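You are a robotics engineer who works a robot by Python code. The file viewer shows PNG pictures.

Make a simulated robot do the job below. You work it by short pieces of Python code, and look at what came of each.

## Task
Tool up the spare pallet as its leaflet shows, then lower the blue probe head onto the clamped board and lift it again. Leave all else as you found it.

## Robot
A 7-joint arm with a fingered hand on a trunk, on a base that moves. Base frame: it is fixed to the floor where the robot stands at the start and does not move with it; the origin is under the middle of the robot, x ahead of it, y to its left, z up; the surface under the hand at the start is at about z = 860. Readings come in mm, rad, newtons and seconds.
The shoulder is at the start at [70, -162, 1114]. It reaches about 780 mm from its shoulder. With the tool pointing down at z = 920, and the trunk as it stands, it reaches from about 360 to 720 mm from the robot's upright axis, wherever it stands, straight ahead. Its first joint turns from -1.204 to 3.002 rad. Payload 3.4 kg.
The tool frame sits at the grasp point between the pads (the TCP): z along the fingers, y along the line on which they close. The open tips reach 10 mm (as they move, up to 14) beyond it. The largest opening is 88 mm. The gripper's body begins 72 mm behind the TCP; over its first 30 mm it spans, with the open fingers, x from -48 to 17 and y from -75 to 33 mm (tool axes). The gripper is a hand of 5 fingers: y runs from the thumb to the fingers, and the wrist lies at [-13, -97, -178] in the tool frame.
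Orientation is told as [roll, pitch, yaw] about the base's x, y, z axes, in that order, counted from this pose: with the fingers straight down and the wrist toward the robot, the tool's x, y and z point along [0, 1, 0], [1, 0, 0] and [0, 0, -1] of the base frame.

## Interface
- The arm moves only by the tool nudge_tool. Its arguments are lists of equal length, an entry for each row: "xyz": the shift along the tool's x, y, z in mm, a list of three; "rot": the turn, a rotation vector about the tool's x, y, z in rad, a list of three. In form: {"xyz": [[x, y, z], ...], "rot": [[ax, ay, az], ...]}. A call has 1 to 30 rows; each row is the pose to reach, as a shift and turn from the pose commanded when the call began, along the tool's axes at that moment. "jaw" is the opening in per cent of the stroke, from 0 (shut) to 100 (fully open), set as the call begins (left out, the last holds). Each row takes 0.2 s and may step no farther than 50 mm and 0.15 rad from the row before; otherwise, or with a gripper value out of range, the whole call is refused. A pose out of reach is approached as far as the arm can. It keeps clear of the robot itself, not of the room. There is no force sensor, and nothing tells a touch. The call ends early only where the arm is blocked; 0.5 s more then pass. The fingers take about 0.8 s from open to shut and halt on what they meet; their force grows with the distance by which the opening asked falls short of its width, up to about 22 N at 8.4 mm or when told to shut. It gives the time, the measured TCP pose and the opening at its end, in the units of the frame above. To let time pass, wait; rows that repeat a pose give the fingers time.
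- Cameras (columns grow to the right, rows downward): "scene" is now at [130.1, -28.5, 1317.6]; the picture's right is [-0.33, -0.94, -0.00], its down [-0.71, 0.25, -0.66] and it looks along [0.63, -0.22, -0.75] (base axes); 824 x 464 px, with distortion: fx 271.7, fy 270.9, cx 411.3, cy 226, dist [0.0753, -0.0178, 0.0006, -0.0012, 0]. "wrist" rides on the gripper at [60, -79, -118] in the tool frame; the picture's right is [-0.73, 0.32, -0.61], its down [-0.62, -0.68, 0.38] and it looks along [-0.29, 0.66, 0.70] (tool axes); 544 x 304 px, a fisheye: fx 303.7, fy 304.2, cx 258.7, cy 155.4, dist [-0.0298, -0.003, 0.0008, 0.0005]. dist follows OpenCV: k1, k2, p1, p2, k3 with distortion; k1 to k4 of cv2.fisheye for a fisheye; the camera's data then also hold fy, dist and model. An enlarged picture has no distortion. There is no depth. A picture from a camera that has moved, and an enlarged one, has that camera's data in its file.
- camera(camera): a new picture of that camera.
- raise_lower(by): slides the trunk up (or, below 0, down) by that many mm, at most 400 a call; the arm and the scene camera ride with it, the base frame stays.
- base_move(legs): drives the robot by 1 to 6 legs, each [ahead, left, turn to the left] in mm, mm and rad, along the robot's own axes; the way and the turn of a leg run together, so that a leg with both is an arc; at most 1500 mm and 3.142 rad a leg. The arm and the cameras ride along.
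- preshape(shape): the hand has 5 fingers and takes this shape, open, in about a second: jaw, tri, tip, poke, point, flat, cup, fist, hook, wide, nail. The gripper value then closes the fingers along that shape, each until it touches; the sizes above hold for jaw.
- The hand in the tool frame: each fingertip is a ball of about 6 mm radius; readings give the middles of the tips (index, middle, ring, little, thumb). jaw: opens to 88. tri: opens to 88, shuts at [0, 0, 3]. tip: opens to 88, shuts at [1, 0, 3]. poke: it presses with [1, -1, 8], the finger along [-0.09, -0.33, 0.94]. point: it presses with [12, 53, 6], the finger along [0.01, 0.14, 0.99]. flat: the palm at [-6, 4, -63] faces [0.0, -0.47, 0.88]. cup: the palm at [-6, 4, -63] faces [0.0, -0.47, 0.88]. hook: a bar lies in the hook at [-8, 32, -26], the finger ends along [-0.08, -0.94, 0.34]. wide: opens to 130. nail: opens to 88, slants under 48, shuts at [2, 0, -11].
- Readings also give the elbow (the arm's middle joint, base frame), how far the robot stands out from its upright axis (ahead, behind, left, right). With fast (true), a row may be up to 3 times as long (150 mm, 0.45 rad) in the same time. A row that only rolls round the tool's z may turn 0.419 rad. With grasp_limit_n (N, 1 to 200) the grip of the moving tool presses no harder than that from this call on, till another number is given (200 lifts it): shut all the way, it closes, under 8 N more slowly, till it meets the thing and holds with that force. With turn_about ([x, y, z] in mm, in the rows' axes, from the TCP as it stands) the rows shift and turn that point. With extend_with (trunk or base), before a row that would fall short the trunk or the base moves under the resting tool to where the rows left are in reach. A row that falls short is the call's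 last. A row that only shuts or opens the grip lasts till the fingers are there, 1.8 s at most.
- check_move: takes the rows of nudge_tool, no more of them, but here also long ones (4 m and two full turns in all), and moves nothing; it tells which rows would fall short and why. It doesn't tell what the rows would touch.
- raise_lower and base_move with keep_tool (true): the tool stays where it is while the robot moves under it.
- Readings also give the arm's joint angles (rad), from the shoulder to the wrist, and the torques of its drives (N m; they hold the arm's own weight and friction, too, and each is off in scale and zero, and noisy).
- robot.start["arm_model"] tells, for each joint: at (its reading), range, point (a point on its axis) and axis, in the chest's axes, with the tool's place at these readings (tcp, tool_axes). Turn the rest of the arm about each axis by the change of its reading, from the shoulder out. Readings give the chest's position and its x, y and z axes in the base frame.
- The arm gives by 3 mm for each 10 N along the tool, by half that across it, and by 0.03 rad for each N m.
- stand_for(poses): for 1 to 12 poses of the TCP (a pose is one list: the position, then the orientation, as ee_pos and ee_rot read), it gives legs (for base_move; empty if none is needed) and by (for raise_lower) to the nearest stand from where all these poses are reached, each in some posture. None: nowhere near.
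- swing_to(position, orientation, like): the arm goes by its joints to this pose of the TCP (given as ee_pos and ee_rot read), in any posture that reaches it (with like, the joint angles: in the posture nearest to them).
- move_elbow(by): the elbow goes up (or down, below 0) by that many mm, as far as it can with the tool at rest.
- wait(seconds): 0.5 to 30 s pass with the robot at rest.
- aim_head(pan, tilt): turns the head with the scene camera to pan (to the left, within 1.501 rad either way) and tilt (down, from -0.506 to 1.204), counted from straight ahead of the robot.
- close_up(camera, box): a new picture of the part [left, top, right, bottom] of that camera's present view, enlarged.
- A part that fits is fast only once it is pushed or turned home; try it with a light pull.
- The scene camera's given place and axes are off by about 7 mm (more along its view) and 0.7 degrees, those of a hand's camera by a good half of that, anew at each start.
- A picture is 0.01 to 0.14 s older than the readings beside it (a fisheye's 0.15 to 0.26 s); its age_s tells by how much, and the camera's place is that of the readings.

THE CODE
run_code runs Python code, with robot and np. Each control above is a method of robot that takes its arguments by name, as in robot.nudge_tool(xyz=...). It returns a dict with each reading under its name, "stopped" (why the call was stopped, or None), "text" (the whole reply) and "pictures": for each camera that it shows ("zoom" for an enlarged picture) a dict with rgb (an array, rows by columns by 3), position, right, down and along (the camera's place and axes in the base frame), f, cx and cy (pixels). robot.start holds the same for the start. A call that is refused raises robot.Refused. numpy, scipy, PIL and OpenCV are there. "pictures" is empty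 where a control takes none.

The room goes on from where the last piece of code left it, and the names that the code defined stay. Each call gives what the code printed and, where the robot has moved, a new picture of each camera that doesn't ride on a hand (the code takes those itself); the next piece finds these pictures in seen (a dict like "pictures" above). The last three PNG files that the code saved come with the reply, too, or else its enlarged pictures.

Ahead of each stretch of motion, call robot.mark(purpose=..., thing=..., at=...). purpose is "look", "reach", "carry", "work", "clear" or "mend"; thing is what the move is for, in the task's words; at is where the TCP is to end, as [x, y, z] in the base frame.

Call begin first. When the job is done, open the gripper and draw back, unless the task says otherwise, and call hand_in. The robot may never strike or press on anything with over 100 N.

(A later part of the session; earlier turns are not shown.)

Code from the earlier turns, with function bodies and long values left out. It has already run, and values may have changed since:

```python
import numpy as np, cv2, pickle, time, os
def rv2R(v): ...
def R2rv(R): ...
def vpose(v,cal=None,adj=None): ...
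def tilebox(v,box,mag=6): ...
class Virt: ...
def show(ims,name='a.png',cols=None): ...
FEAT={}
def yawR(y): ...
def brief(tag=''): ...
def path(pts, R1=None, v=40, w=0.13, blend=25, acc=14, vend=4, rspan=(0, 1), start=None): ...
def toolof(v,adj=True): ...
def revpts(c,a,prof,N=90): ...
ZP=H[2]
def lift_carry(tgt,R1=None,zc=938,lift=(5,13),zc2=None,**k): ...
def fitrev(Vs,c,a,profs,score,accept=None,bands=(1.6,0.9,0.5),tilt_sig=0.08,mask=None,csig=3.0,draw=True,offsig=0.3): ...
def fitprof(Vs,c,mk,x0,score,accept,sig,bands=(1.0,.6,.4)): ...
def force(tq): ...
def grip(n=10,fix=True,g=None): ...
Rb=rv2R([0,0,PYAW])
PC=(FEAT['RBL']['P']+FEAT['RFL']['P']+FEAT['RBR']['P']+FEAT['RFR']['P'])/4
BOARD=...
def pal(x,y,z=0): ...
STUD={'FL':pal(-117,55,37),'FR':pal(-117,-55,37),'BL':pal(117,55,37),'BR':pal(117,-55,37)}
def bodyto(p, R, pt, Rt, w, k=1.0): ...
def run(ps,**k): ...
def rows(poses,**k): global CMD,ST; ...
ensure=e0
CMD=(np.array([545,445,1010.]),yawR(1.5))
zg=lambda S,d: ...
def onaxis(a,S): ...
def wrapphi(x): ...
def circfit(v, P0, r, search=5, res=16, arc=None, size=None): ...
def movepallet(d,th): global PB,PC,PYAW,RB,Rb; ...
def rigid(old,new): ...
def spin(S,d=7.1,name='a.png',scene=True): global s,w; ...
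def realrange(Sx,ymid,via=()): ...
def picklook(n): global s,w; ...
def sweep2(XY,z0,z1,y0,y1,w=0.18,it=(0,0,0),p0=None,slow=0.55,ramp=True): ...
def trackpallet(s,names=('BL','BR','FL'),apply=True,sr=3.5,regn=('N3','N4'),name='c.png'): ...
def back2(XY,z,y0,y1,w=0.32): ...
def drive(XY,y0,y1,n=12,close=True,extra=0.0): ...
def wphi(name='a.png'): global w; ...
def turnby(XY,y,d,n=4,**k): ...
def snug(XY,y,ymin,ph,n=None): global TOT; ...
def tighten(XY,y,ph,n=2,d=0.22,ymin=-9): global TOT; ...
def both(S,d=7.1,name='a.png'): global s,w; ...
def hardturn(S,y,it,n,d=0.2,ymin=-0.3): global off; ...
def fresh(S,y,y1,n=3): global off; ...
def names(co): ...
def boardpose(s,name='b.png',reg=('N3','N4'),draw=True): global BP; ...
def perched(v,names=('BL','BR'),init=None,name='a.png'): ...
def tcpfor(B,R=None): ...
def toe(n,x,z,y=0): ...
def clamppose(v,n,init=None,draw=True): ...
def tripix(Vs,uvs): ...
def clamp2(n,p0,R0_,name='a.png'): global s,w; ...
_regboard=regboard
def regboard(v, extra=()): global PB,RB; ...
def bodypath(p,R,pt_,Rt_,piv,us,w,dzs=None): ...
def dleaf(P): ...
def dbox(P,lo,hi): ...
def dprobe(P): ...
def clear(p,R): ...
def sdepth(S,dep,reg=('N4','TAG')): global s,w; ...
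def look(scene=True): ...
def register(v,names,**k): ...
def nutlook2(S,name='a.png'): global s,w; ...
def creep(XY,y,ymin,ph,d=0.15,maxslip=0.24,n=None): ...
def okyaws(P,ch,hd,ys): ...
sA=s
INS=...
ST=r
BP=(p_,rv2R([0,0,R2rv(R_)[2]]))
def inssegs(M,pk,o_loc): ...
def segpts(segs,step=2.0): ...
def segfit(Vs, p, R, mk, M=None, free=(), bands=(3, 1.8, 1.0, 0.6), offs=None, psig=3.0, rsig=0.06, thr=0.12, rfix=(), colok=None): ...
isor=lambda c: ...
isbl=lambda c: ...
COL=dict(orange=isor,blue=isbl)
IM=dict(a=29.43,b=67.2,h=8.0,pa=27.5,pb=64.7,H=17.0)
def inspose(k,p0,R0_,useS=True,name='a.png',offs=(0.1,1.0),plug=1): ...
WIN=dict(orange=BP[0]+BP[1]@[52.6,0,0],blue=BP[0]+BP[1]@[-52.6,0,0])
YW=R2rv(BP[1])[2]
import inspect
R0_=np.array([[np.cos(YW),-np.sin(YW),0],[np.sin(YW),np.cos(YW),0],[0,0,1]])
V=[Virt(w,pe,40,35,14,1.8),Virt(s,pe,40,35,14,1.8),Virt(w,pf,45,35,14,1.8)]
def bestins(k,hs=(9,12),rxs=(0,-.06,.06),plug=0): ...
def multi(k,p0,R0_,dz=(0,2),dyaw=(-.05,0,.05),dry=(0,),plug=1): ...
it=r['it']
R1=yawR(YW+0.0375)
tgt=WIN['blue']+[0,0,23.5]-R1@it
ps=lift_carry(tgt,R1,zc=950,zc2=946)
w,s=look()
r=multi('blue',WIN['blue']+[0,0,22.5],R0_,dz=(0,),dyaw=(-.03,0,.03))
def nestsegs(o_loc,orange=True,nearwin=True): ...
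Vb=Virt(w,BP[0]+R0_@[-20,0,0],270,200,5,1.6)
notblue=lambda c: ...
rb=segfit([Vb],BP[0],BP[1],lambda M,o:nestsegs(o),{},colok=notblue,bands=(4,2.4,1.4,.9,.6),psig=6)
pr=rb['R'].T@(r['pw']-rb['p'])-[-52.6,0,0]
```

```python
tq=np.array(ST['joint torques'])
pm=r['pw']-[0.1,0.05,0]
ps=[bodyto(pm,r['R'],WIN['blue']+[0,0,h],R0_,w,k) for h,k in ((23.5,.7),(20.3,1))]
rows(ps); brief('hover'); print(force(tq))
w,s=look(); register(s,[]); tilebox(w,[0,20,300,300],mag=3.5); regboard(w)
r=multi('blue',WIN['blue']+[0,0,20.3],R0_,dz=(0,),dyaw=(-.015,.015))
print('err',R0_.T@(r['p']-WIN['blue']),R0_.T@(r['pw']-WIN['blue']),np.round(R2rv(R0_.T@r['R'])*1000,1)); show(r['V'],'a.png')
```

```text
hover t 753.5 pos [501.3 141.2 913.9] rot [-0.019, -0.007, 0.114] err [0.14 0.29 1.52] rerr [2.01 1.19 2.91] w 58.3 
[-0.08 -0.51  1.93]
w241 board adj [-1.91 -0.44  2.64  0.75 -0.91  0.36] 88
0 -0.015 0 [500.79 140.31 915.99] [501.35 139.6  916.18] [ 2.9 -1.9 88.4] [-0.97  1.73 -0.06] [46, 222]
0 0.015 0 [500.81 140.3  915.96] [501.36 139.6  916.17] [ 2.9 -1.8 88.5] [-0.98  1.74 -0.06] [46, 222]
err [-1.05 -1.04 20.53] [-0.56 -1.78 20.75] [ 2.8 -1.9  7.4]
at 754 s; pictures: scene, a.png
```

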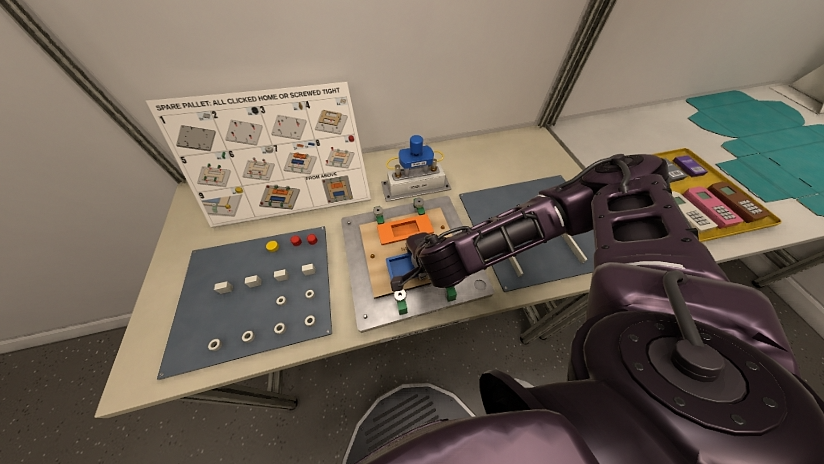

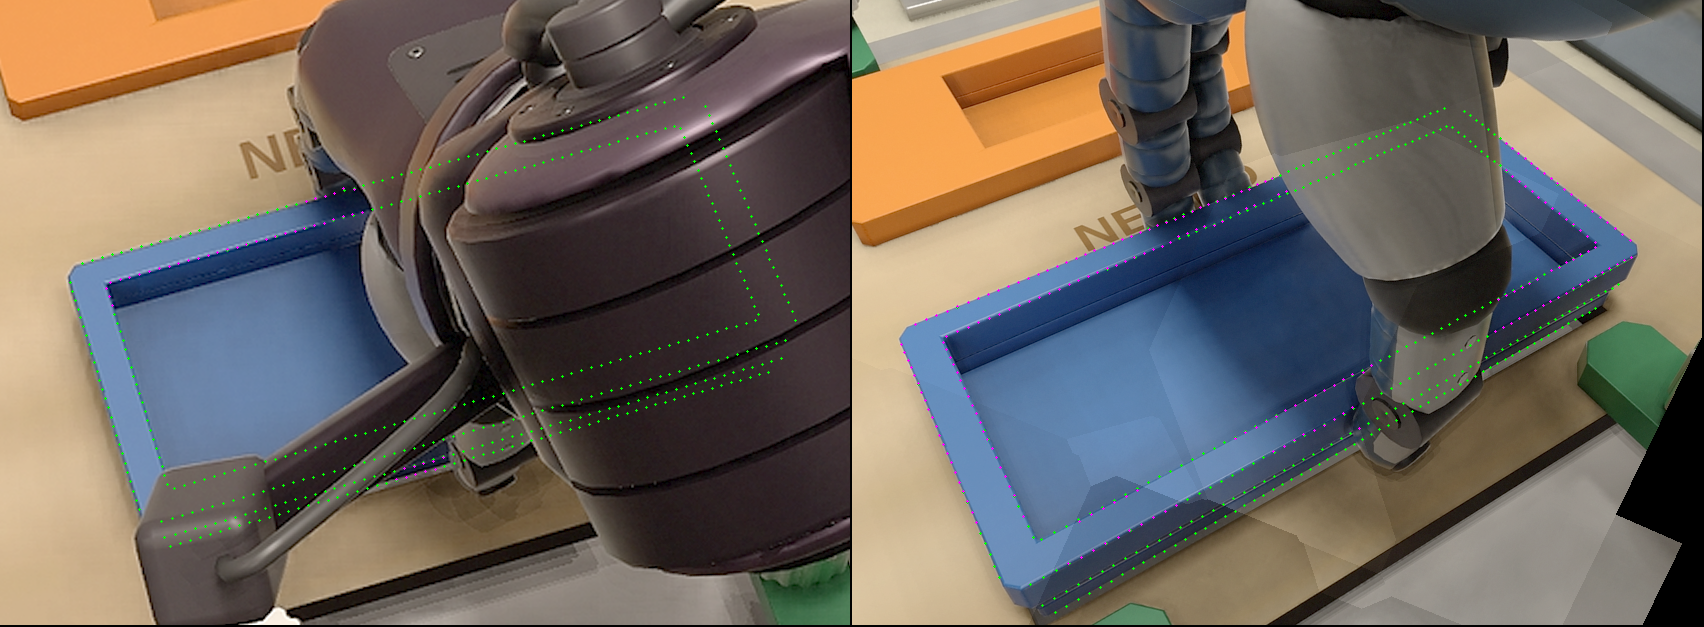

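```python
tq=np.array(ST['joint torques'])
pm=0.35*r['p']+0.65*r['pw']
ps=[bodyto(pm,r['R'],WIN['blue']+[0.15,0,h],R0_,w) for h in (19.8,18.8,17,14.5,12)]
rows(ps); brief('in'); print(force(tq))
w,s=look(); register(s,[]); tilebox(w,[0,20,300,300],mag=3.5); regboard(w)
r=multi('blue',WIN['blue']+[0,0,12],R0_,dz=(0,2.5),dyaw=(0,),plug=0)
print('err',R0_.T@(r['p']-WIN['blue']),R0_.T@(r['pw']-WIN['blue']),np.round(R2rv(R0_.T@r['R'])*1000,1)); show(r['V'],'a.png')
```

```text
in t 754.9 pos [500.2 144.  907.9] rot [-0.02, -0.008, 0.107] err [-1.71  1.5   4.19] rerr [ 4.05 -1.58  3.3 ] w 54.5 
[ 1.36 -0.58 -6.85]
w242 board adj [-1.82  0.26  1.07  0.43 -1.11 -1.31] 88
0 0 0 [499.85 141.42 912.71] [498.59 140.91 912.79] [49.2 38.9 66. ] [-1.83 -1.92 -4.61] [36, 222]
2.5 0 0 [499.72 141.42 913.01] [498.56 140.91 912.84] [50.3 39.7 66.7] [-1.83 -1.95 -4.67] [34, 224]
err [-2.04  0.17 17.59] [-3.24 -0.25 17.42] [ 51.9  37.6 -14.3]
at 755 s; pictures: scene, a.png
```

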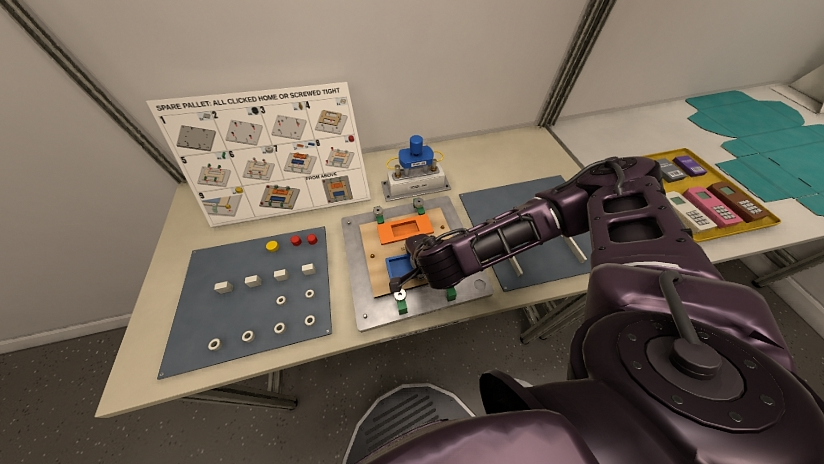

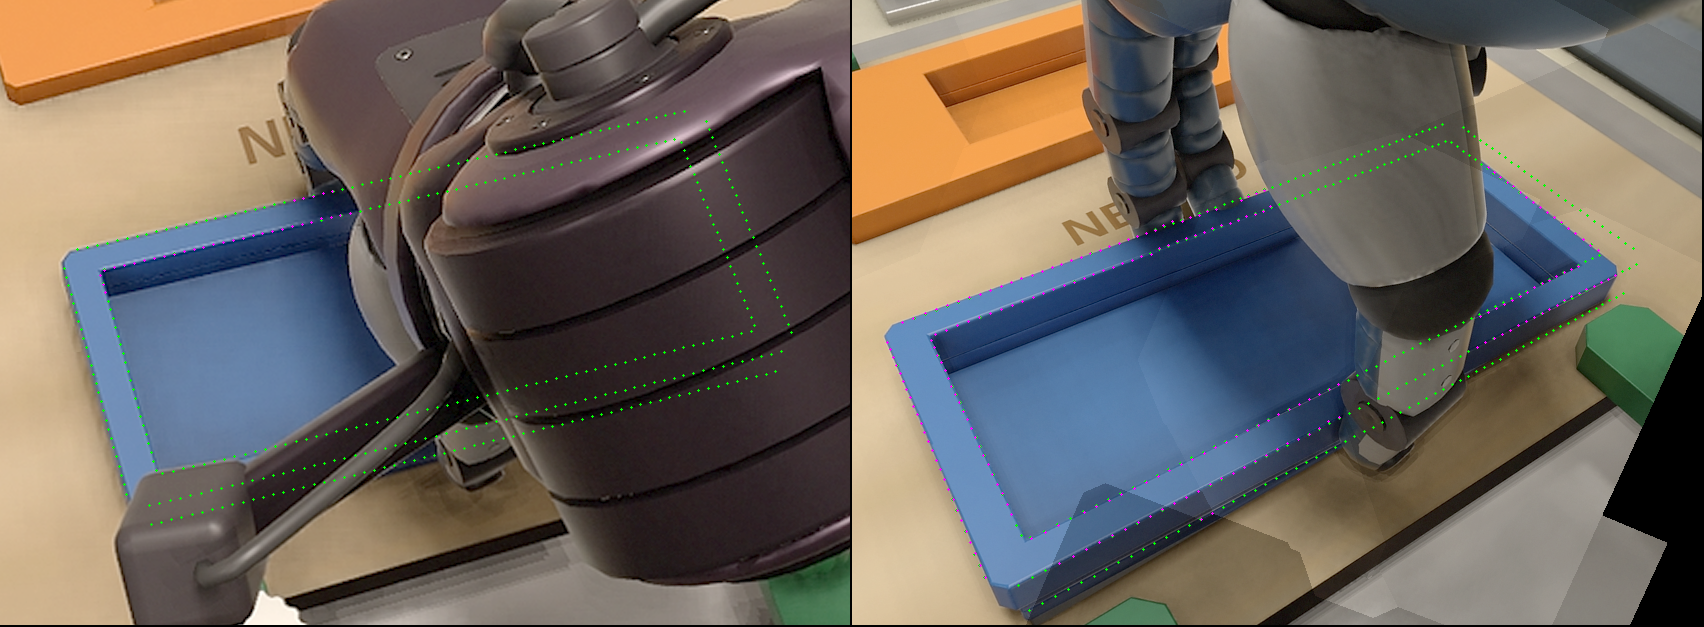

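```python
r=bestins('blue',hs=(12,13.5),rxs=(0.05,0.07)); 
P=(np.array([[sx*27.5,sy*64.7,-17.1] for sx in (-1,1) for sy in (-1,1)])@r['R'].T+r['pw']-WIN['blue'])@R0_; print(P)
pe=WIN['blue']+R0_@[-27,63,3]; ensure(w,[pe],20,6)
show(r['V'][1:]+[Virt(w,pe,45,42,15,1.8)],'a.png')
```

```text
12 0.05 err [-0.05  0.04 12.74] [-0.02 -0.03 12.8 ] [64.3 -7.6 -9.2] [35, 243]
12 0.07 err [-0.04  0.03 12.75] [-0.03 -0.03 12.81] [64.3 -7.7 -9.2] [35, 243]
13.5 0.05 err [-0.11  0.03 12.88] [-0.03 -0.04 12.83] [64.2 -8.  -9.4] [36, 243]
13.5 0.07 err [-0.07  0.   12.94] [-0.07 -0.04 12.86] [65.  -7.5 -9. ] [35, 241]
[[-27.98 -63.24  -8.6 ]
 [-26.8   65.89  -0.3 ]
 [ 27.02 -63.77  -8.17]
 [ 28.2   65.36   0.13]]
at 755 s; pictures: a.png
```

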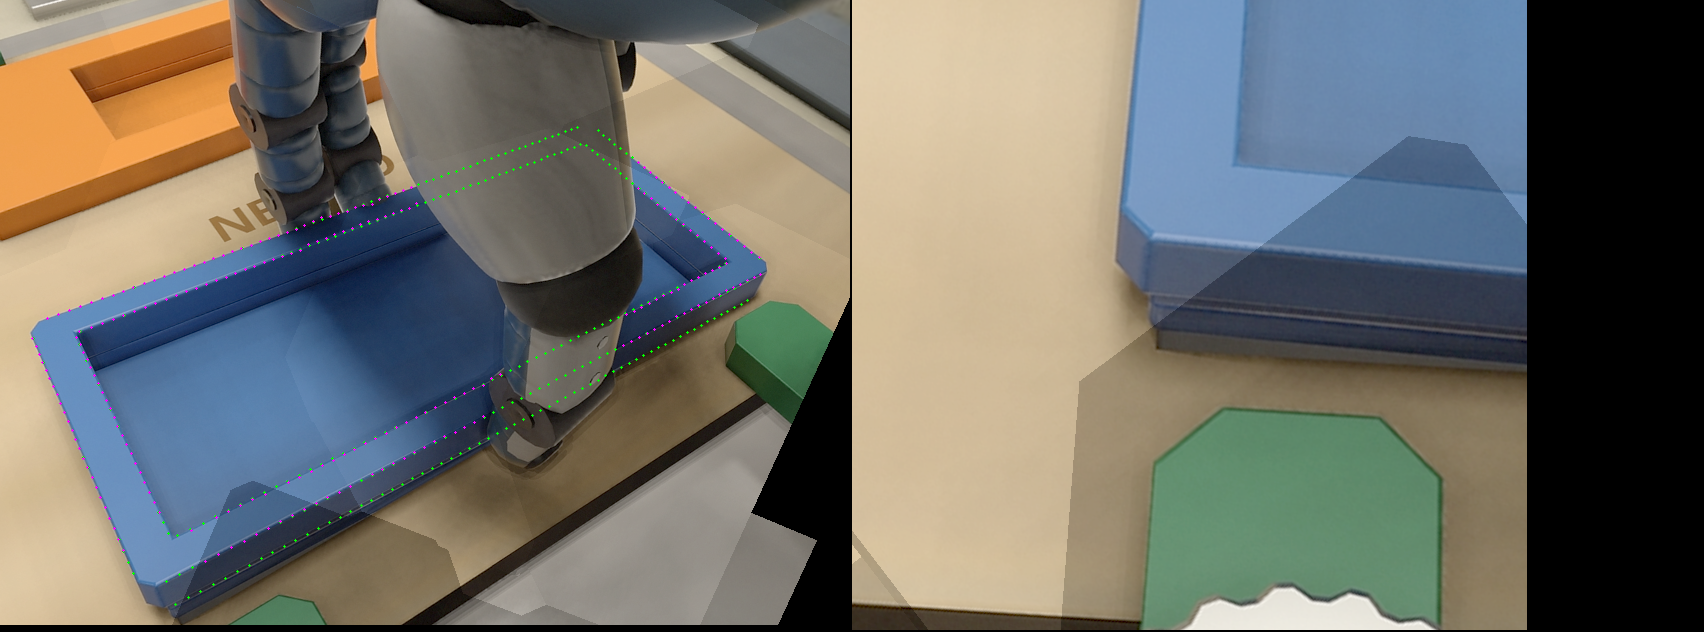

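```python
robot.mark(purpose='mend',thing='blue insert into the near window',at=[502,141.3,905])
c=CMD[0].copy(); d=R0_@[-0.1,-1.5,0]; R1=rv2R([0,0,0.007])@CMD[1]
rows([(c+d*0.3+[0,0,2.0],R1),(c+d+[0,0,2.0],R1),(c+d+[0,0,1.0],R1),(c+d,R1)]); brief('in'); print(force(tq))
w,s=look(); register(s,[]); tilebox(w,[0,20,300,300],mag=3.5); regboard(w)
r=bestins('blue',hs=(9.5,12.5),rxs=(0,0.06)); show(r['V'],'a.png')
```

```text
in t 756.0 pos [501.2 140.8 907.2] rot [-0.02, -0.013, 0.109] err [-0.74 -0.19  3.49] rerr [ 4.61 -6.54 -1.69] w 54.6 
[ 1.41 -1.51 -9.8 ]
w243 board adj [ 0.97  1.61  0.5  -0.13  1.19 -4.02] 74
9.5 0 err [-1.54 -0.07  8.12] [-0.57 -0.05  8.58] [  2.2 -10.7  14.5] [46, 153]
9.5 0.06 err [ 0.22 -0.44 12.04] [ 0.13 -0.24 12.27] [ 58.6 -10.8  -7.3] [36, 235]
12.5 0 err [-1.84 -0.3  16.94] [-3.06 -0.46 16.89] [ 46.1  36.  -13.1] [36, 218]
12.5 0.06 err [ 0.11 -0.46 12.28] [ 0.16 -0.24 12.28] [ 58.7 -11.7  -6.7] [35, 235]
at 756 s; pictures: scene, a.png
```

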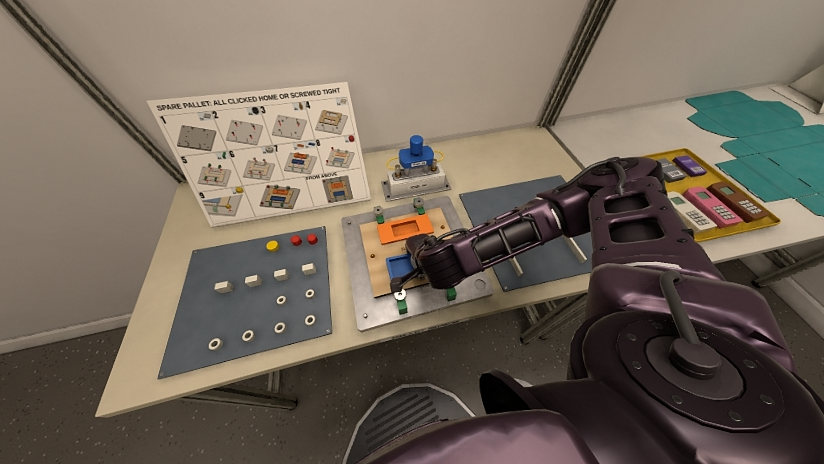

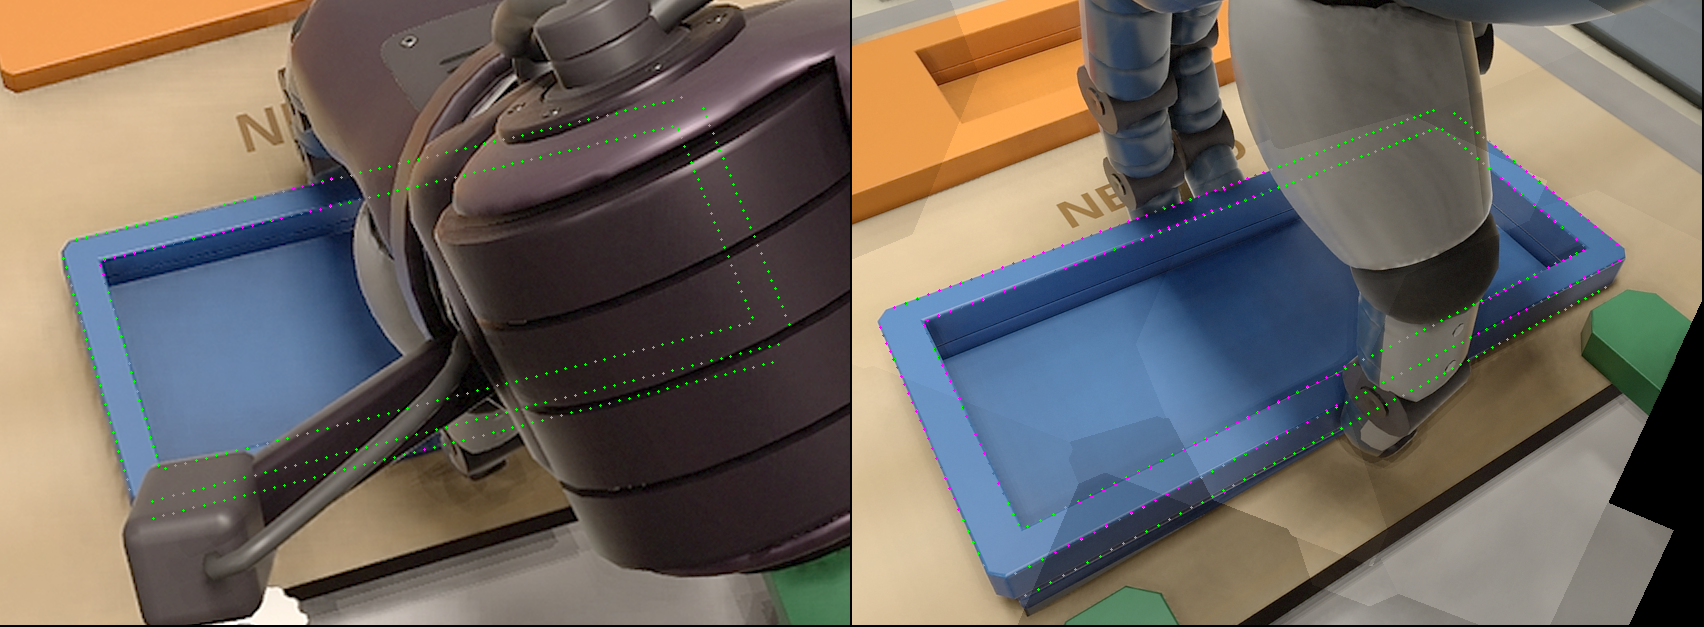

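```python
robot.mark(purpose='work',thing='press the blue insert home',at=[501.8,141.4,921])
c=CMD[0].copy(); c[2]=0; R1=yawR(0.105)
rows([(c+[0,0,906.5],CMD[1]),(c+[0,0,907.5],CMD[1]),(c+[0,0,913],CMD[1]),(np.array([501.8,141.3,921.5]),R1)],jaw=77); brief('up')
tq=np.array(ST['joint torques'])
w,s=look(); register(s,[]); tilebox(w,[0,20,300,300],mag=3.5); regboard(w)
r=bestins('blue',hs=(8,12.3),rxs=(0,0.06)); show(r['V'],'a.png')
```

```text
up t 757.5 pos [501.3 141.6 921.5] rot [0.001, -0.002, 0.108] err [-0.5  0.3  0. ] rerr [ 1.21 -1.88  3.  ] w 68.1 
w244 board adj [ 0.01  0.46  1.04 -1.    2.08 -1.15] 117
8 0 err [-0.13 -0.65  8.51] [-0.44 -0.51  8.74] [4.2 3.9 6.4] [56, 217]
8 0.06 err [ 2.54 -0.87  3.09] [ 2.63 -0.3   3.32] [ 26.1 -52.1  17.5] [50, 208]
12.3 0 err [-0.3  -0.63  9.02] [-0.47 -0.52  8.77] [4.5 3.5 6.6] [55, 215]
12.3 0.06 err [-2.87 -0.57 11.16] [-0.65 -0.85 12.47] [  41.4 -149.1   24.1] [39, 157]
at 757 s; pictures: scene, a.png
```

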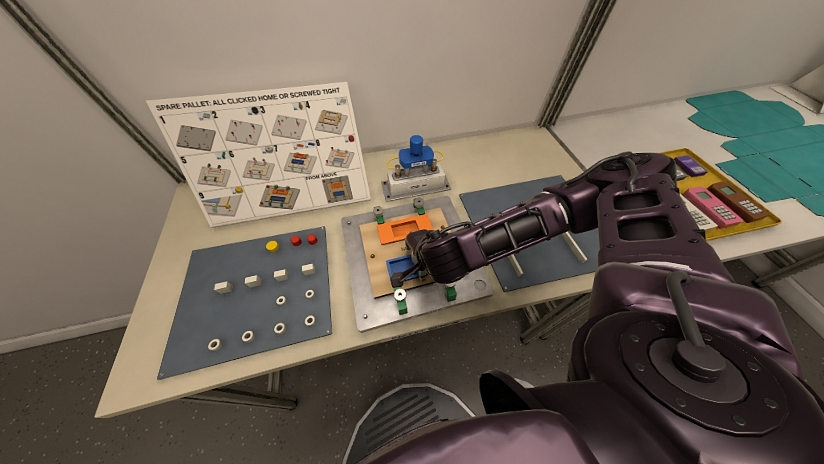

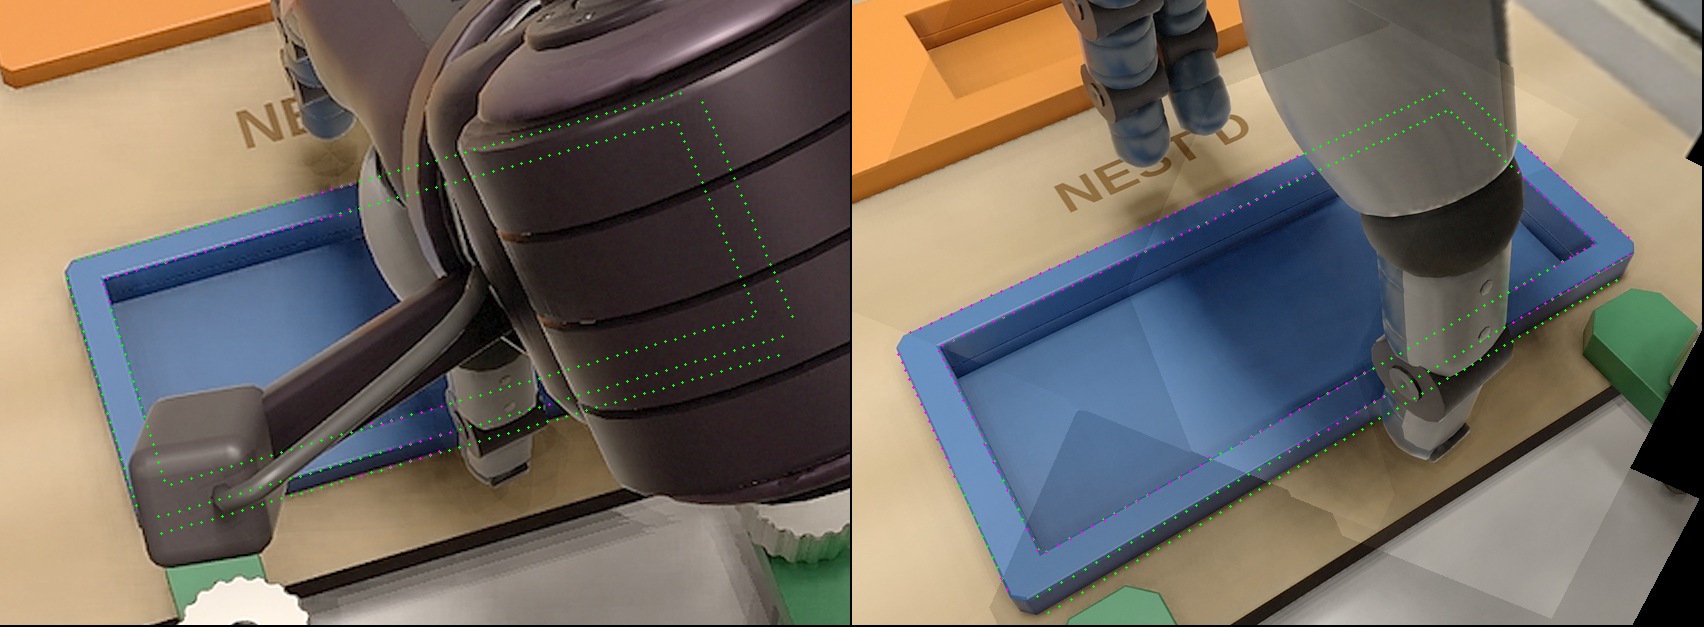

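```python
robot.mark(purpose='work',thing='press the blue insert home',at=[501.8,141.4,901])
c=np.array([501.8,141.4,0]); R1=CMD[1]
rows([(c+[0,0,z],R1) for z in (920,917,911,904,900,897,894,891.5)],jaw=0,grasp_limit_n=10); brief('press'); print(force(tq),ST['fingertips'])
w,s=look(); register(s,[]); tilebox(w,[0,20,300,300],mag=3.5); regboard(w)
r=bestins('blue',hs=(7.5,8.5),rxs=(0,)); show(r['V'],'a.png')
```

```text
press t 759.4 pos [502.3 142.5 911.8] rot [0.007, -0.043, 0.103] err [ 0.5  1.1 20.3] rerr [ 11.43 -42.04  -1.85] w 49.9 
[ -0.81   3.61 -41.2 ] [[6.7, 26.0, 1.4], [-7.4, 27.6, 2.4], [-20.5, -6.6, -48.8], [-29.8, -6.2, -54.0], [-1.0, -36.3, 2.1]]
w245 board adj [-1.54  0.22  0.85  0.59 -0.38 -2.51] 93
7.5 0 err [-0.26 -0.4   8.35] [-0.62 -0.6   8.63] [-0.3 -2.6  1.7] [43, 235]
8.5 0 err [-0.34 -0.37  8.55] [-0.67 -0.6   8.66] [-0.  -2.1  1.3] [41, 234]
at 759 s; pictures: scene, a.png
```

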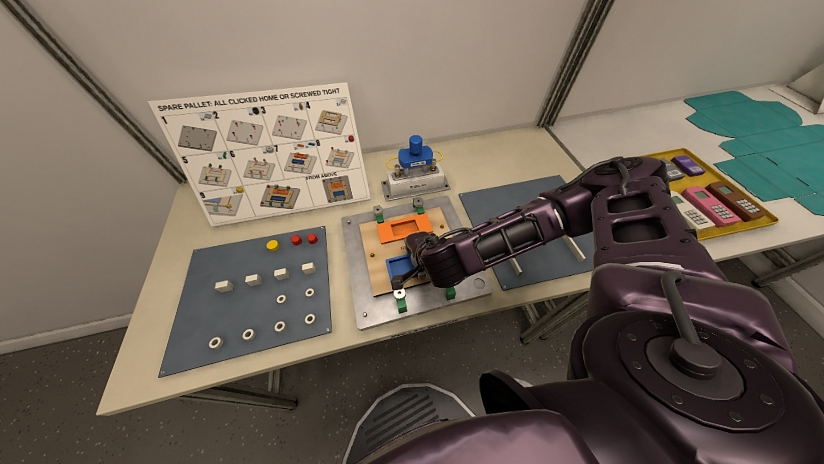

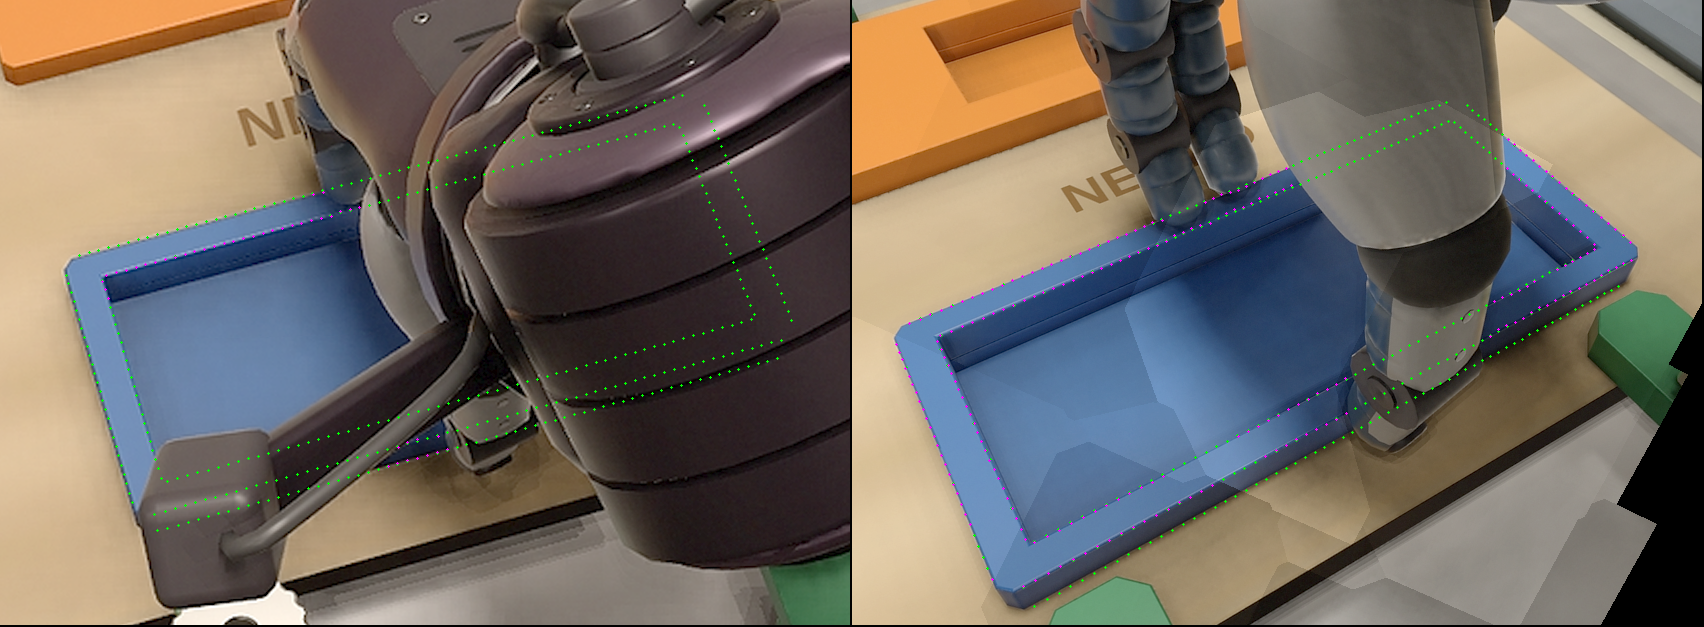

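```python
C0={'capR':np.array([639,386,873.]),'capL':np.array([642,425,873.]),'tag':np.array([637,481,871.]),'pegF':pal(-128.4,134.3,5),'pegB':pal(128.4,134.3,5),'rec':FEAT['TAG']['P']}
ensure(s,list(C0.values())[:5],18,6)
show([Virt(s,p,44,44,14,1.5) for p in list(C0.values())[:5]]+[Virt(sA,C0['rec'],44,44,14,1.5)],'a.png',cols=3)
```

```text
at 759 s; pictures: a.png
```

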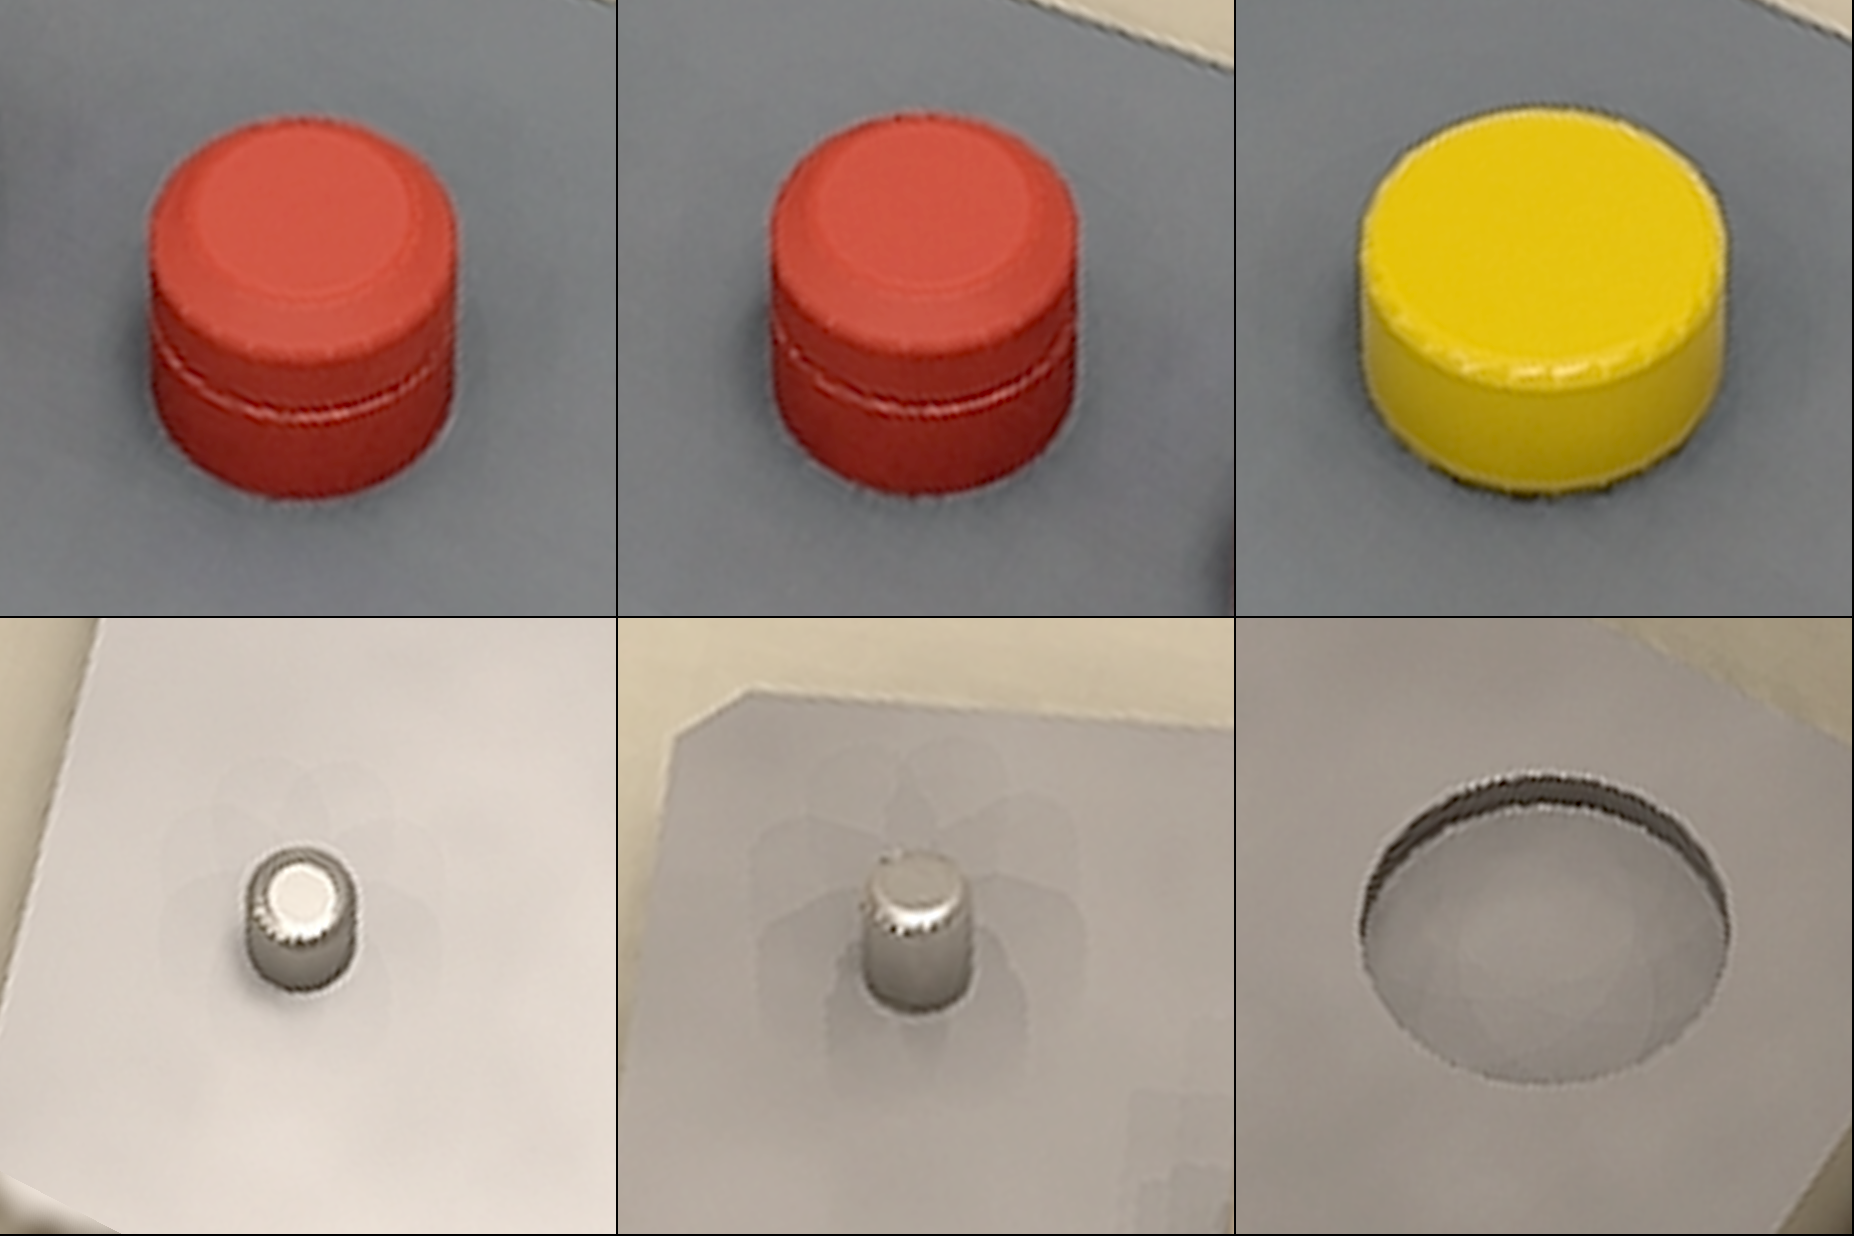

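```python
red=lambda c:np.asarray(c,float)[...,0]-(np.asarray(c,float)[...,1]+np.asarray(c,float)[...,2])/2
acc_red=lambda i,o:(red(i)>35)&(red(i)-red(o)>20)&(red(o)<40)
yel=lambda c:(np.asarray(c,float)[...,0]+np.asarray(c,float)[...,1])/2-np.asarray(c,float)[...,2]
acc_yel=lambda i,o:(yel(i)>70)&(yel(i)-yel(o)>35)
mkcap=lambda x:[[(x[0]-.3,0),(x[0],.3),(x[0],x[1]),(x[2],x[3])]]
mktag=lambda x:[[(x[0]-.6,0),(x[0],.6),(x[0],x[1]-.8),(x[0]-.8,x[1])]]
print(revpts([0,0,0],[0,0,1],[(1,5)],4))
```

```text
[[ 1.  0.  5.]
 [ 0.  1.  5.]
 [-1.  0.  5.]
 [-0. -1.  5.]]
at 759 s; pictures: none, as the robot has not moved
```

```python
RP={}; VV=[]
for k,mkf,x0,sc,ac in (('capR',mkcap,[11,15.5,8,18],red,acc_red),('capL',mkcap,[11,15.5,8,18],red,acc_red),('tag',mktag,[13,12.5],yel,acc_yel)):
    for v in (sA,s):
        c=np.array([*C0[k][:2],864.]); V=Virt(v,c+[0,0,8],40,40,14,1.5)
        print(k,v['name'],end=' '); RP[k,v['name']]=fitprof([V],c,mkf,x0,sc,ac,np.ones(len(x0))*1.0,bands=(2.5,1.2,.6,.4))
    VV.append(V)
lum=lambda c:-np.asarray(c,float).mean(-1)
acc_peg=lambda i,o:(np.asarray(o,float).mean(-1)>np.asarray(i,float).mean(-1)+6)
mkpeg=lambda x:[[(x[0],0),(x[0],x[1]-1.2),(x[0]-.4,x[1]-.4),(x[0]-1.2,x[1])]]
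for k in ('pegF','pegB'):
    for v in (sA,s):
        c=np.array([*C0[k][:2],ZP]); V=Virt(v,c+[0,0,5],20,20,28,1.5)
        print(k,v['name'],end=' '); RP[k,v['name']]=fitprof([V],c,mkpeg,[4,9.5],lum,acc_peg,np.array([.3,1.]),bands=(1.5,.8,.4))
        print(Rb.T@(RP[k,v['name']][0]-PC))
    VV.append(V)
show(VV,'a.png',cols=3)
```

```text
capR s227 [639.14 386.49  10.82  16.67   8.    18.  ]
capR s245 [639.25 386.52  10.84  16.66   8.    18.  ]
capL s227 [642.55 425.49  10.82  16.67   8.    18.  ]
capL s245 [642.63 425.52  10.82  16.71   8.    18.  ]
tag s227 [637.19 481.37  12.46  13.98]
tag s245 [637.34 481.33  12.52  13.78]
pegF s227 [415.26 269.88   3.94   9.91]
[-127.83  134.97    0.  ]
pegF s245 [415.26 269.89   3.94   9.86]
[-127.82  134.98    0.  ]
pegB s227 [670.35 290.73   3.94   9.87]
[128.11 134.96   0.  ]
pegB s245 [670.47 290.73   3.96   9.83]
[128.23 134.94   0.  ]
at 759 s; pictures: a.png
```

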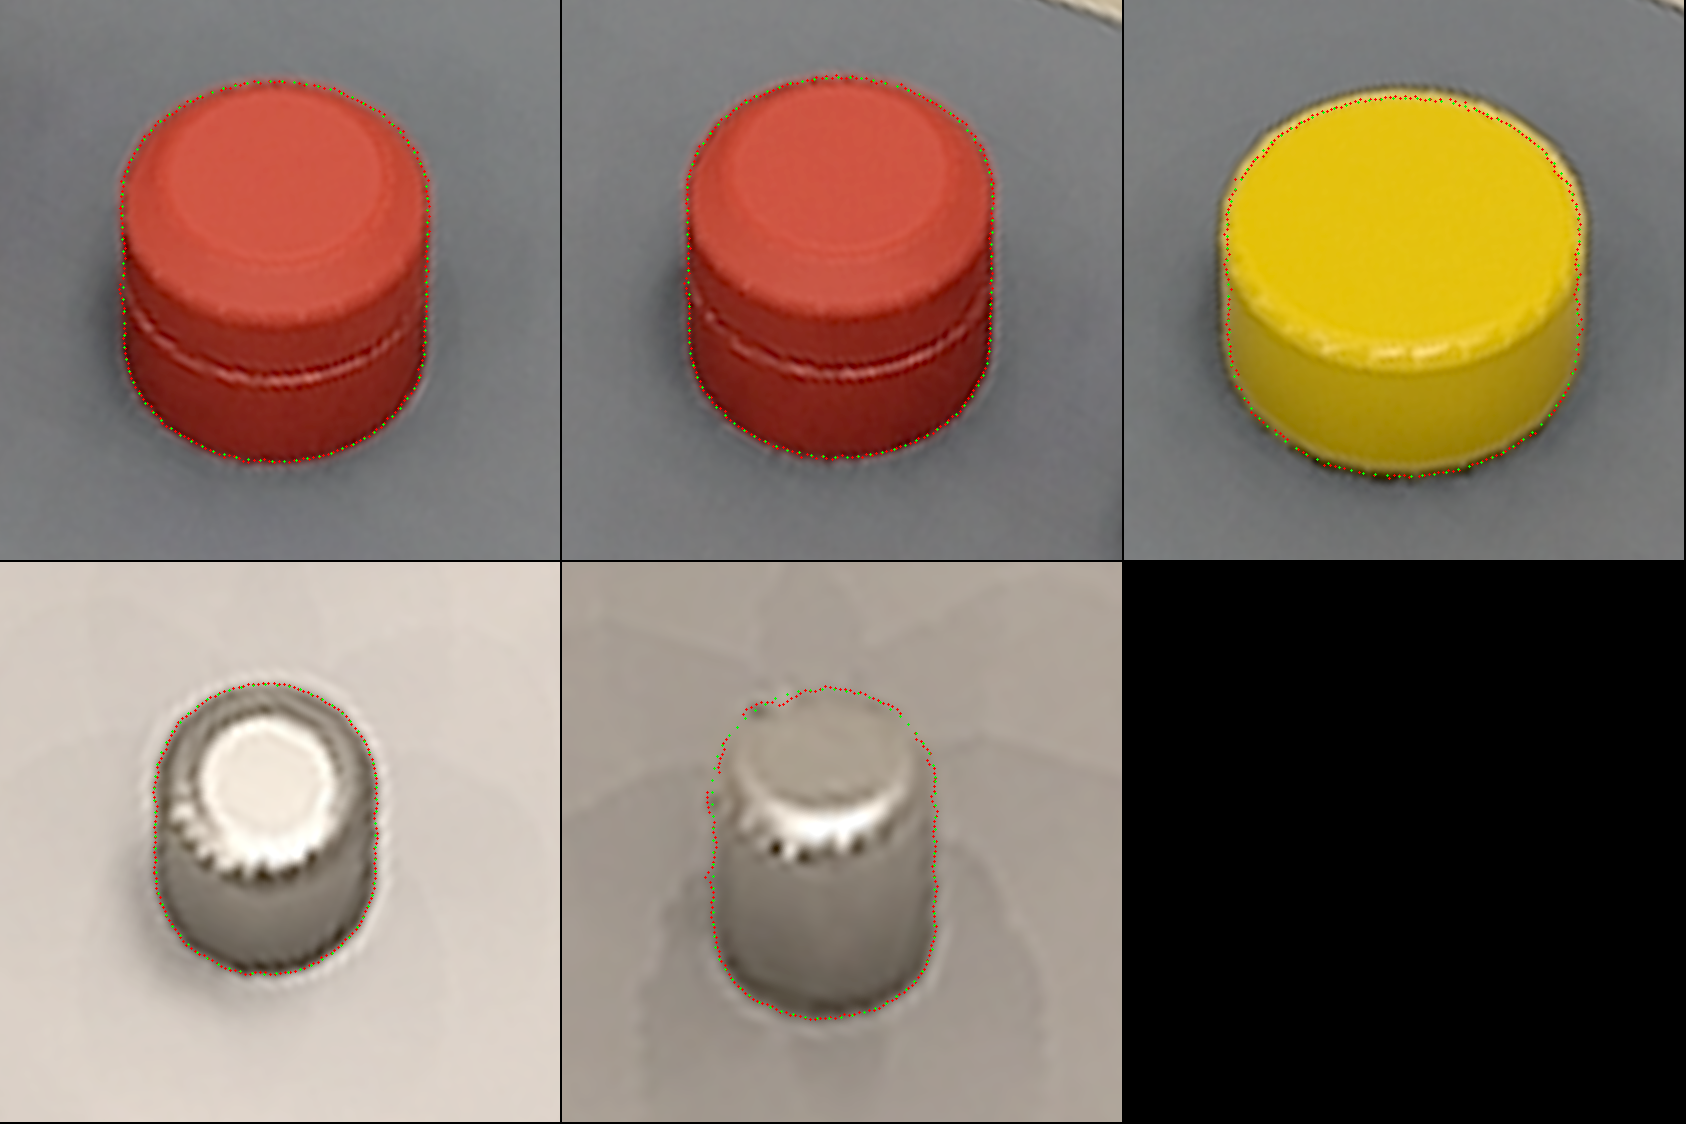

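```python
CAP={'R':np.array([639.2,386.5,864.]),'L':np.array([642.6,425.5,864.])}; TAGP=np.array([637.25,481.35,864.])
PEG={'F':np.array([415.26,269.88,ZP]),'B':np.array([670.4,290.73,ZP])}
CAPPROF=[[(10.55,0),(10.85,.3),(10.85,16.67),(8,18.3)]]
g=CAP['R']+[0,0,16.5]
robot.mark(purpose='reach',thing='first red cap',at=[float(x) for x in g])
c=CMD[0].copy(); c[2]=0
ps=[(c+[0,0,z],CMD[1]) for z in (903,916)]
ps+=path([c+[0,0,946],[g[0],g[1],940],g+[0,0,17]],yawR(0.2),start=ps[-1],blend=25,rspan=(0.1,0.8))
print(len(ps),min(clear(*q) for q in ps))
run(ps,jaw=62); brief('over')
w,s=look(); register(s,[])
def capfit(c0,a0=(0,0,1),vs=None,size=44,prof=None,score=None,acc=None,tilt=0.06,bands=(2.5,1.3,.7,.45)):
    vs=vs or (s,w); c0=np.array(c0,float)
    for v in vs: ensure(v,[c0+[0,0,8]],20,6 if v['cam']=='scene' else 4)
    Vs=[Virt(v,c0+[0,0,6],size,size,14,1.6) for v in vs]
    return Vs,fitrev(Vs,c0,np.array(a0,float),prof or CAPPROF,score or red,acc or acc_red,bands=bands,tilt_sig=tilt)
Vs,o=capfit(CAP['R'],vs=(w,),tilt=0.005); print(o, toolof(w)[0]); show(Vs,'a.png')
```

```text
14 (np.float64(113.17937850773075), 6)
over t 762.7 pos [640.5 388.2 898.6] rot [0.0, 0.002, 0.195] err [1.3 1.7 1.1] rerr [-0.39  1.96 -5.  ] w 52.7 
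fit c [637.77 386.52 865.77] tilt mrad [-1.01 -0.62] sd [0.3  0.3  0.29 4.74 3.87] offs [0.03 0.01]
(array([637.77, 386.52, 865.77]), array([-0., -0.,  1.])) [640.16 388.08 897.78]
at 763 s; pictures: scene, a.png
```

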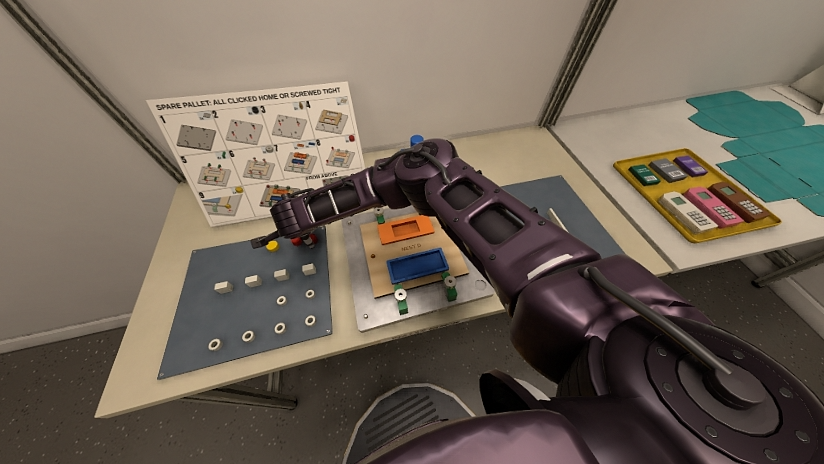

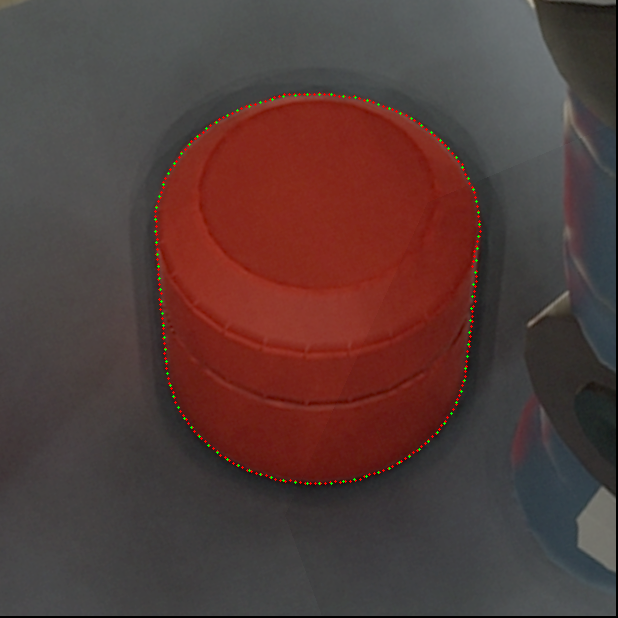

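```python
CAPPROF=[[(10.7,0),(11,.3),(11,16.5),(8,18.3)]]
def insscene(s):
    out=[]
    for k in ('orange','blue'):
        p0=WIN[k]+[0,0,7.9]; ensure(s,[p0],80); V=Virt(s,p0-[0,0,4],165,100,5.5,1.6)
        r=segfit([V],p0,R0_,lambda M,o:inssegs(M,INS[k]['pk'],o),dict(IM,plug=0),colok=COL[k],bands=(2,1.2,.8,.6))
        print(k,R0_.T@(r['p']-WIN[k]),np.round(R2rv(R0_.T@r['R'])*1000,1),r['n'],r['sd']); out.append(V)
    return out
show(insscene(s),'b.png')
c=CMD[0].copy()+[-1.0,-1.2,0]; c[2]=0
rows([(c+[0,0,z],CMD[1]) for z in (891,884,880.3)],jaw=45); brief('down')
grip(14,fix=False)
w,s=look(); register(s,[])
Vs,o=capfit(CAP['R'],vs=(w,),tilt=0.08); pt,Rt=toolof(w); it=Rt.T@(o[0]-pt); print(o,it,Rt.T@o[1]); show(Vs,'a.png')
```

```text
orange [1.14 0.06 6.72] [-10.7  -4.2  -5.4] [221] [0.58 0.1  0.86 0.36 0.18 0.23]
blue [-0.4  -0.44  8.25] [1.6 1.7 4.3] [347] [0.23 0.06 0.47 0.23 0.13 0.12]
down t 763.9 pos [639.2 385.8 881.7] rot [0.0, 0.002, 0.195] err [1.  0.5 1.4] rerr [-0.39  1.96 -5.  ] w 39.3 
grip t 765.4 pos [639.1 385.9 881.7] rot [0.0, 0.002, 0.195] err [0.9 0.6 1.4] rerr [-0.39  1.96 -5.  ] w 17.5 
[[6.8, 14.1, 2.3], [-7.5, 12.0, 3.1], [-20.7, -6.4, -47.6], [-29.8, -7.1, -54.2], [0.2, -15.2, 2.6]]
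fit c [639.56 385.4  864.78] tilt mrad [ 2.68 -0.92] sd [ 0.36  0.31  0.35 29.57 11.13] offs [ 0.02 -0.  ]
(array([639.56, 385.4 , 864.78]), array([ 0., -0.,  1.])) [ 1.42 -1.08 15.87] [ 0.  0. -1.]
at 765 s; pictures: scene, b.png, a.png
```

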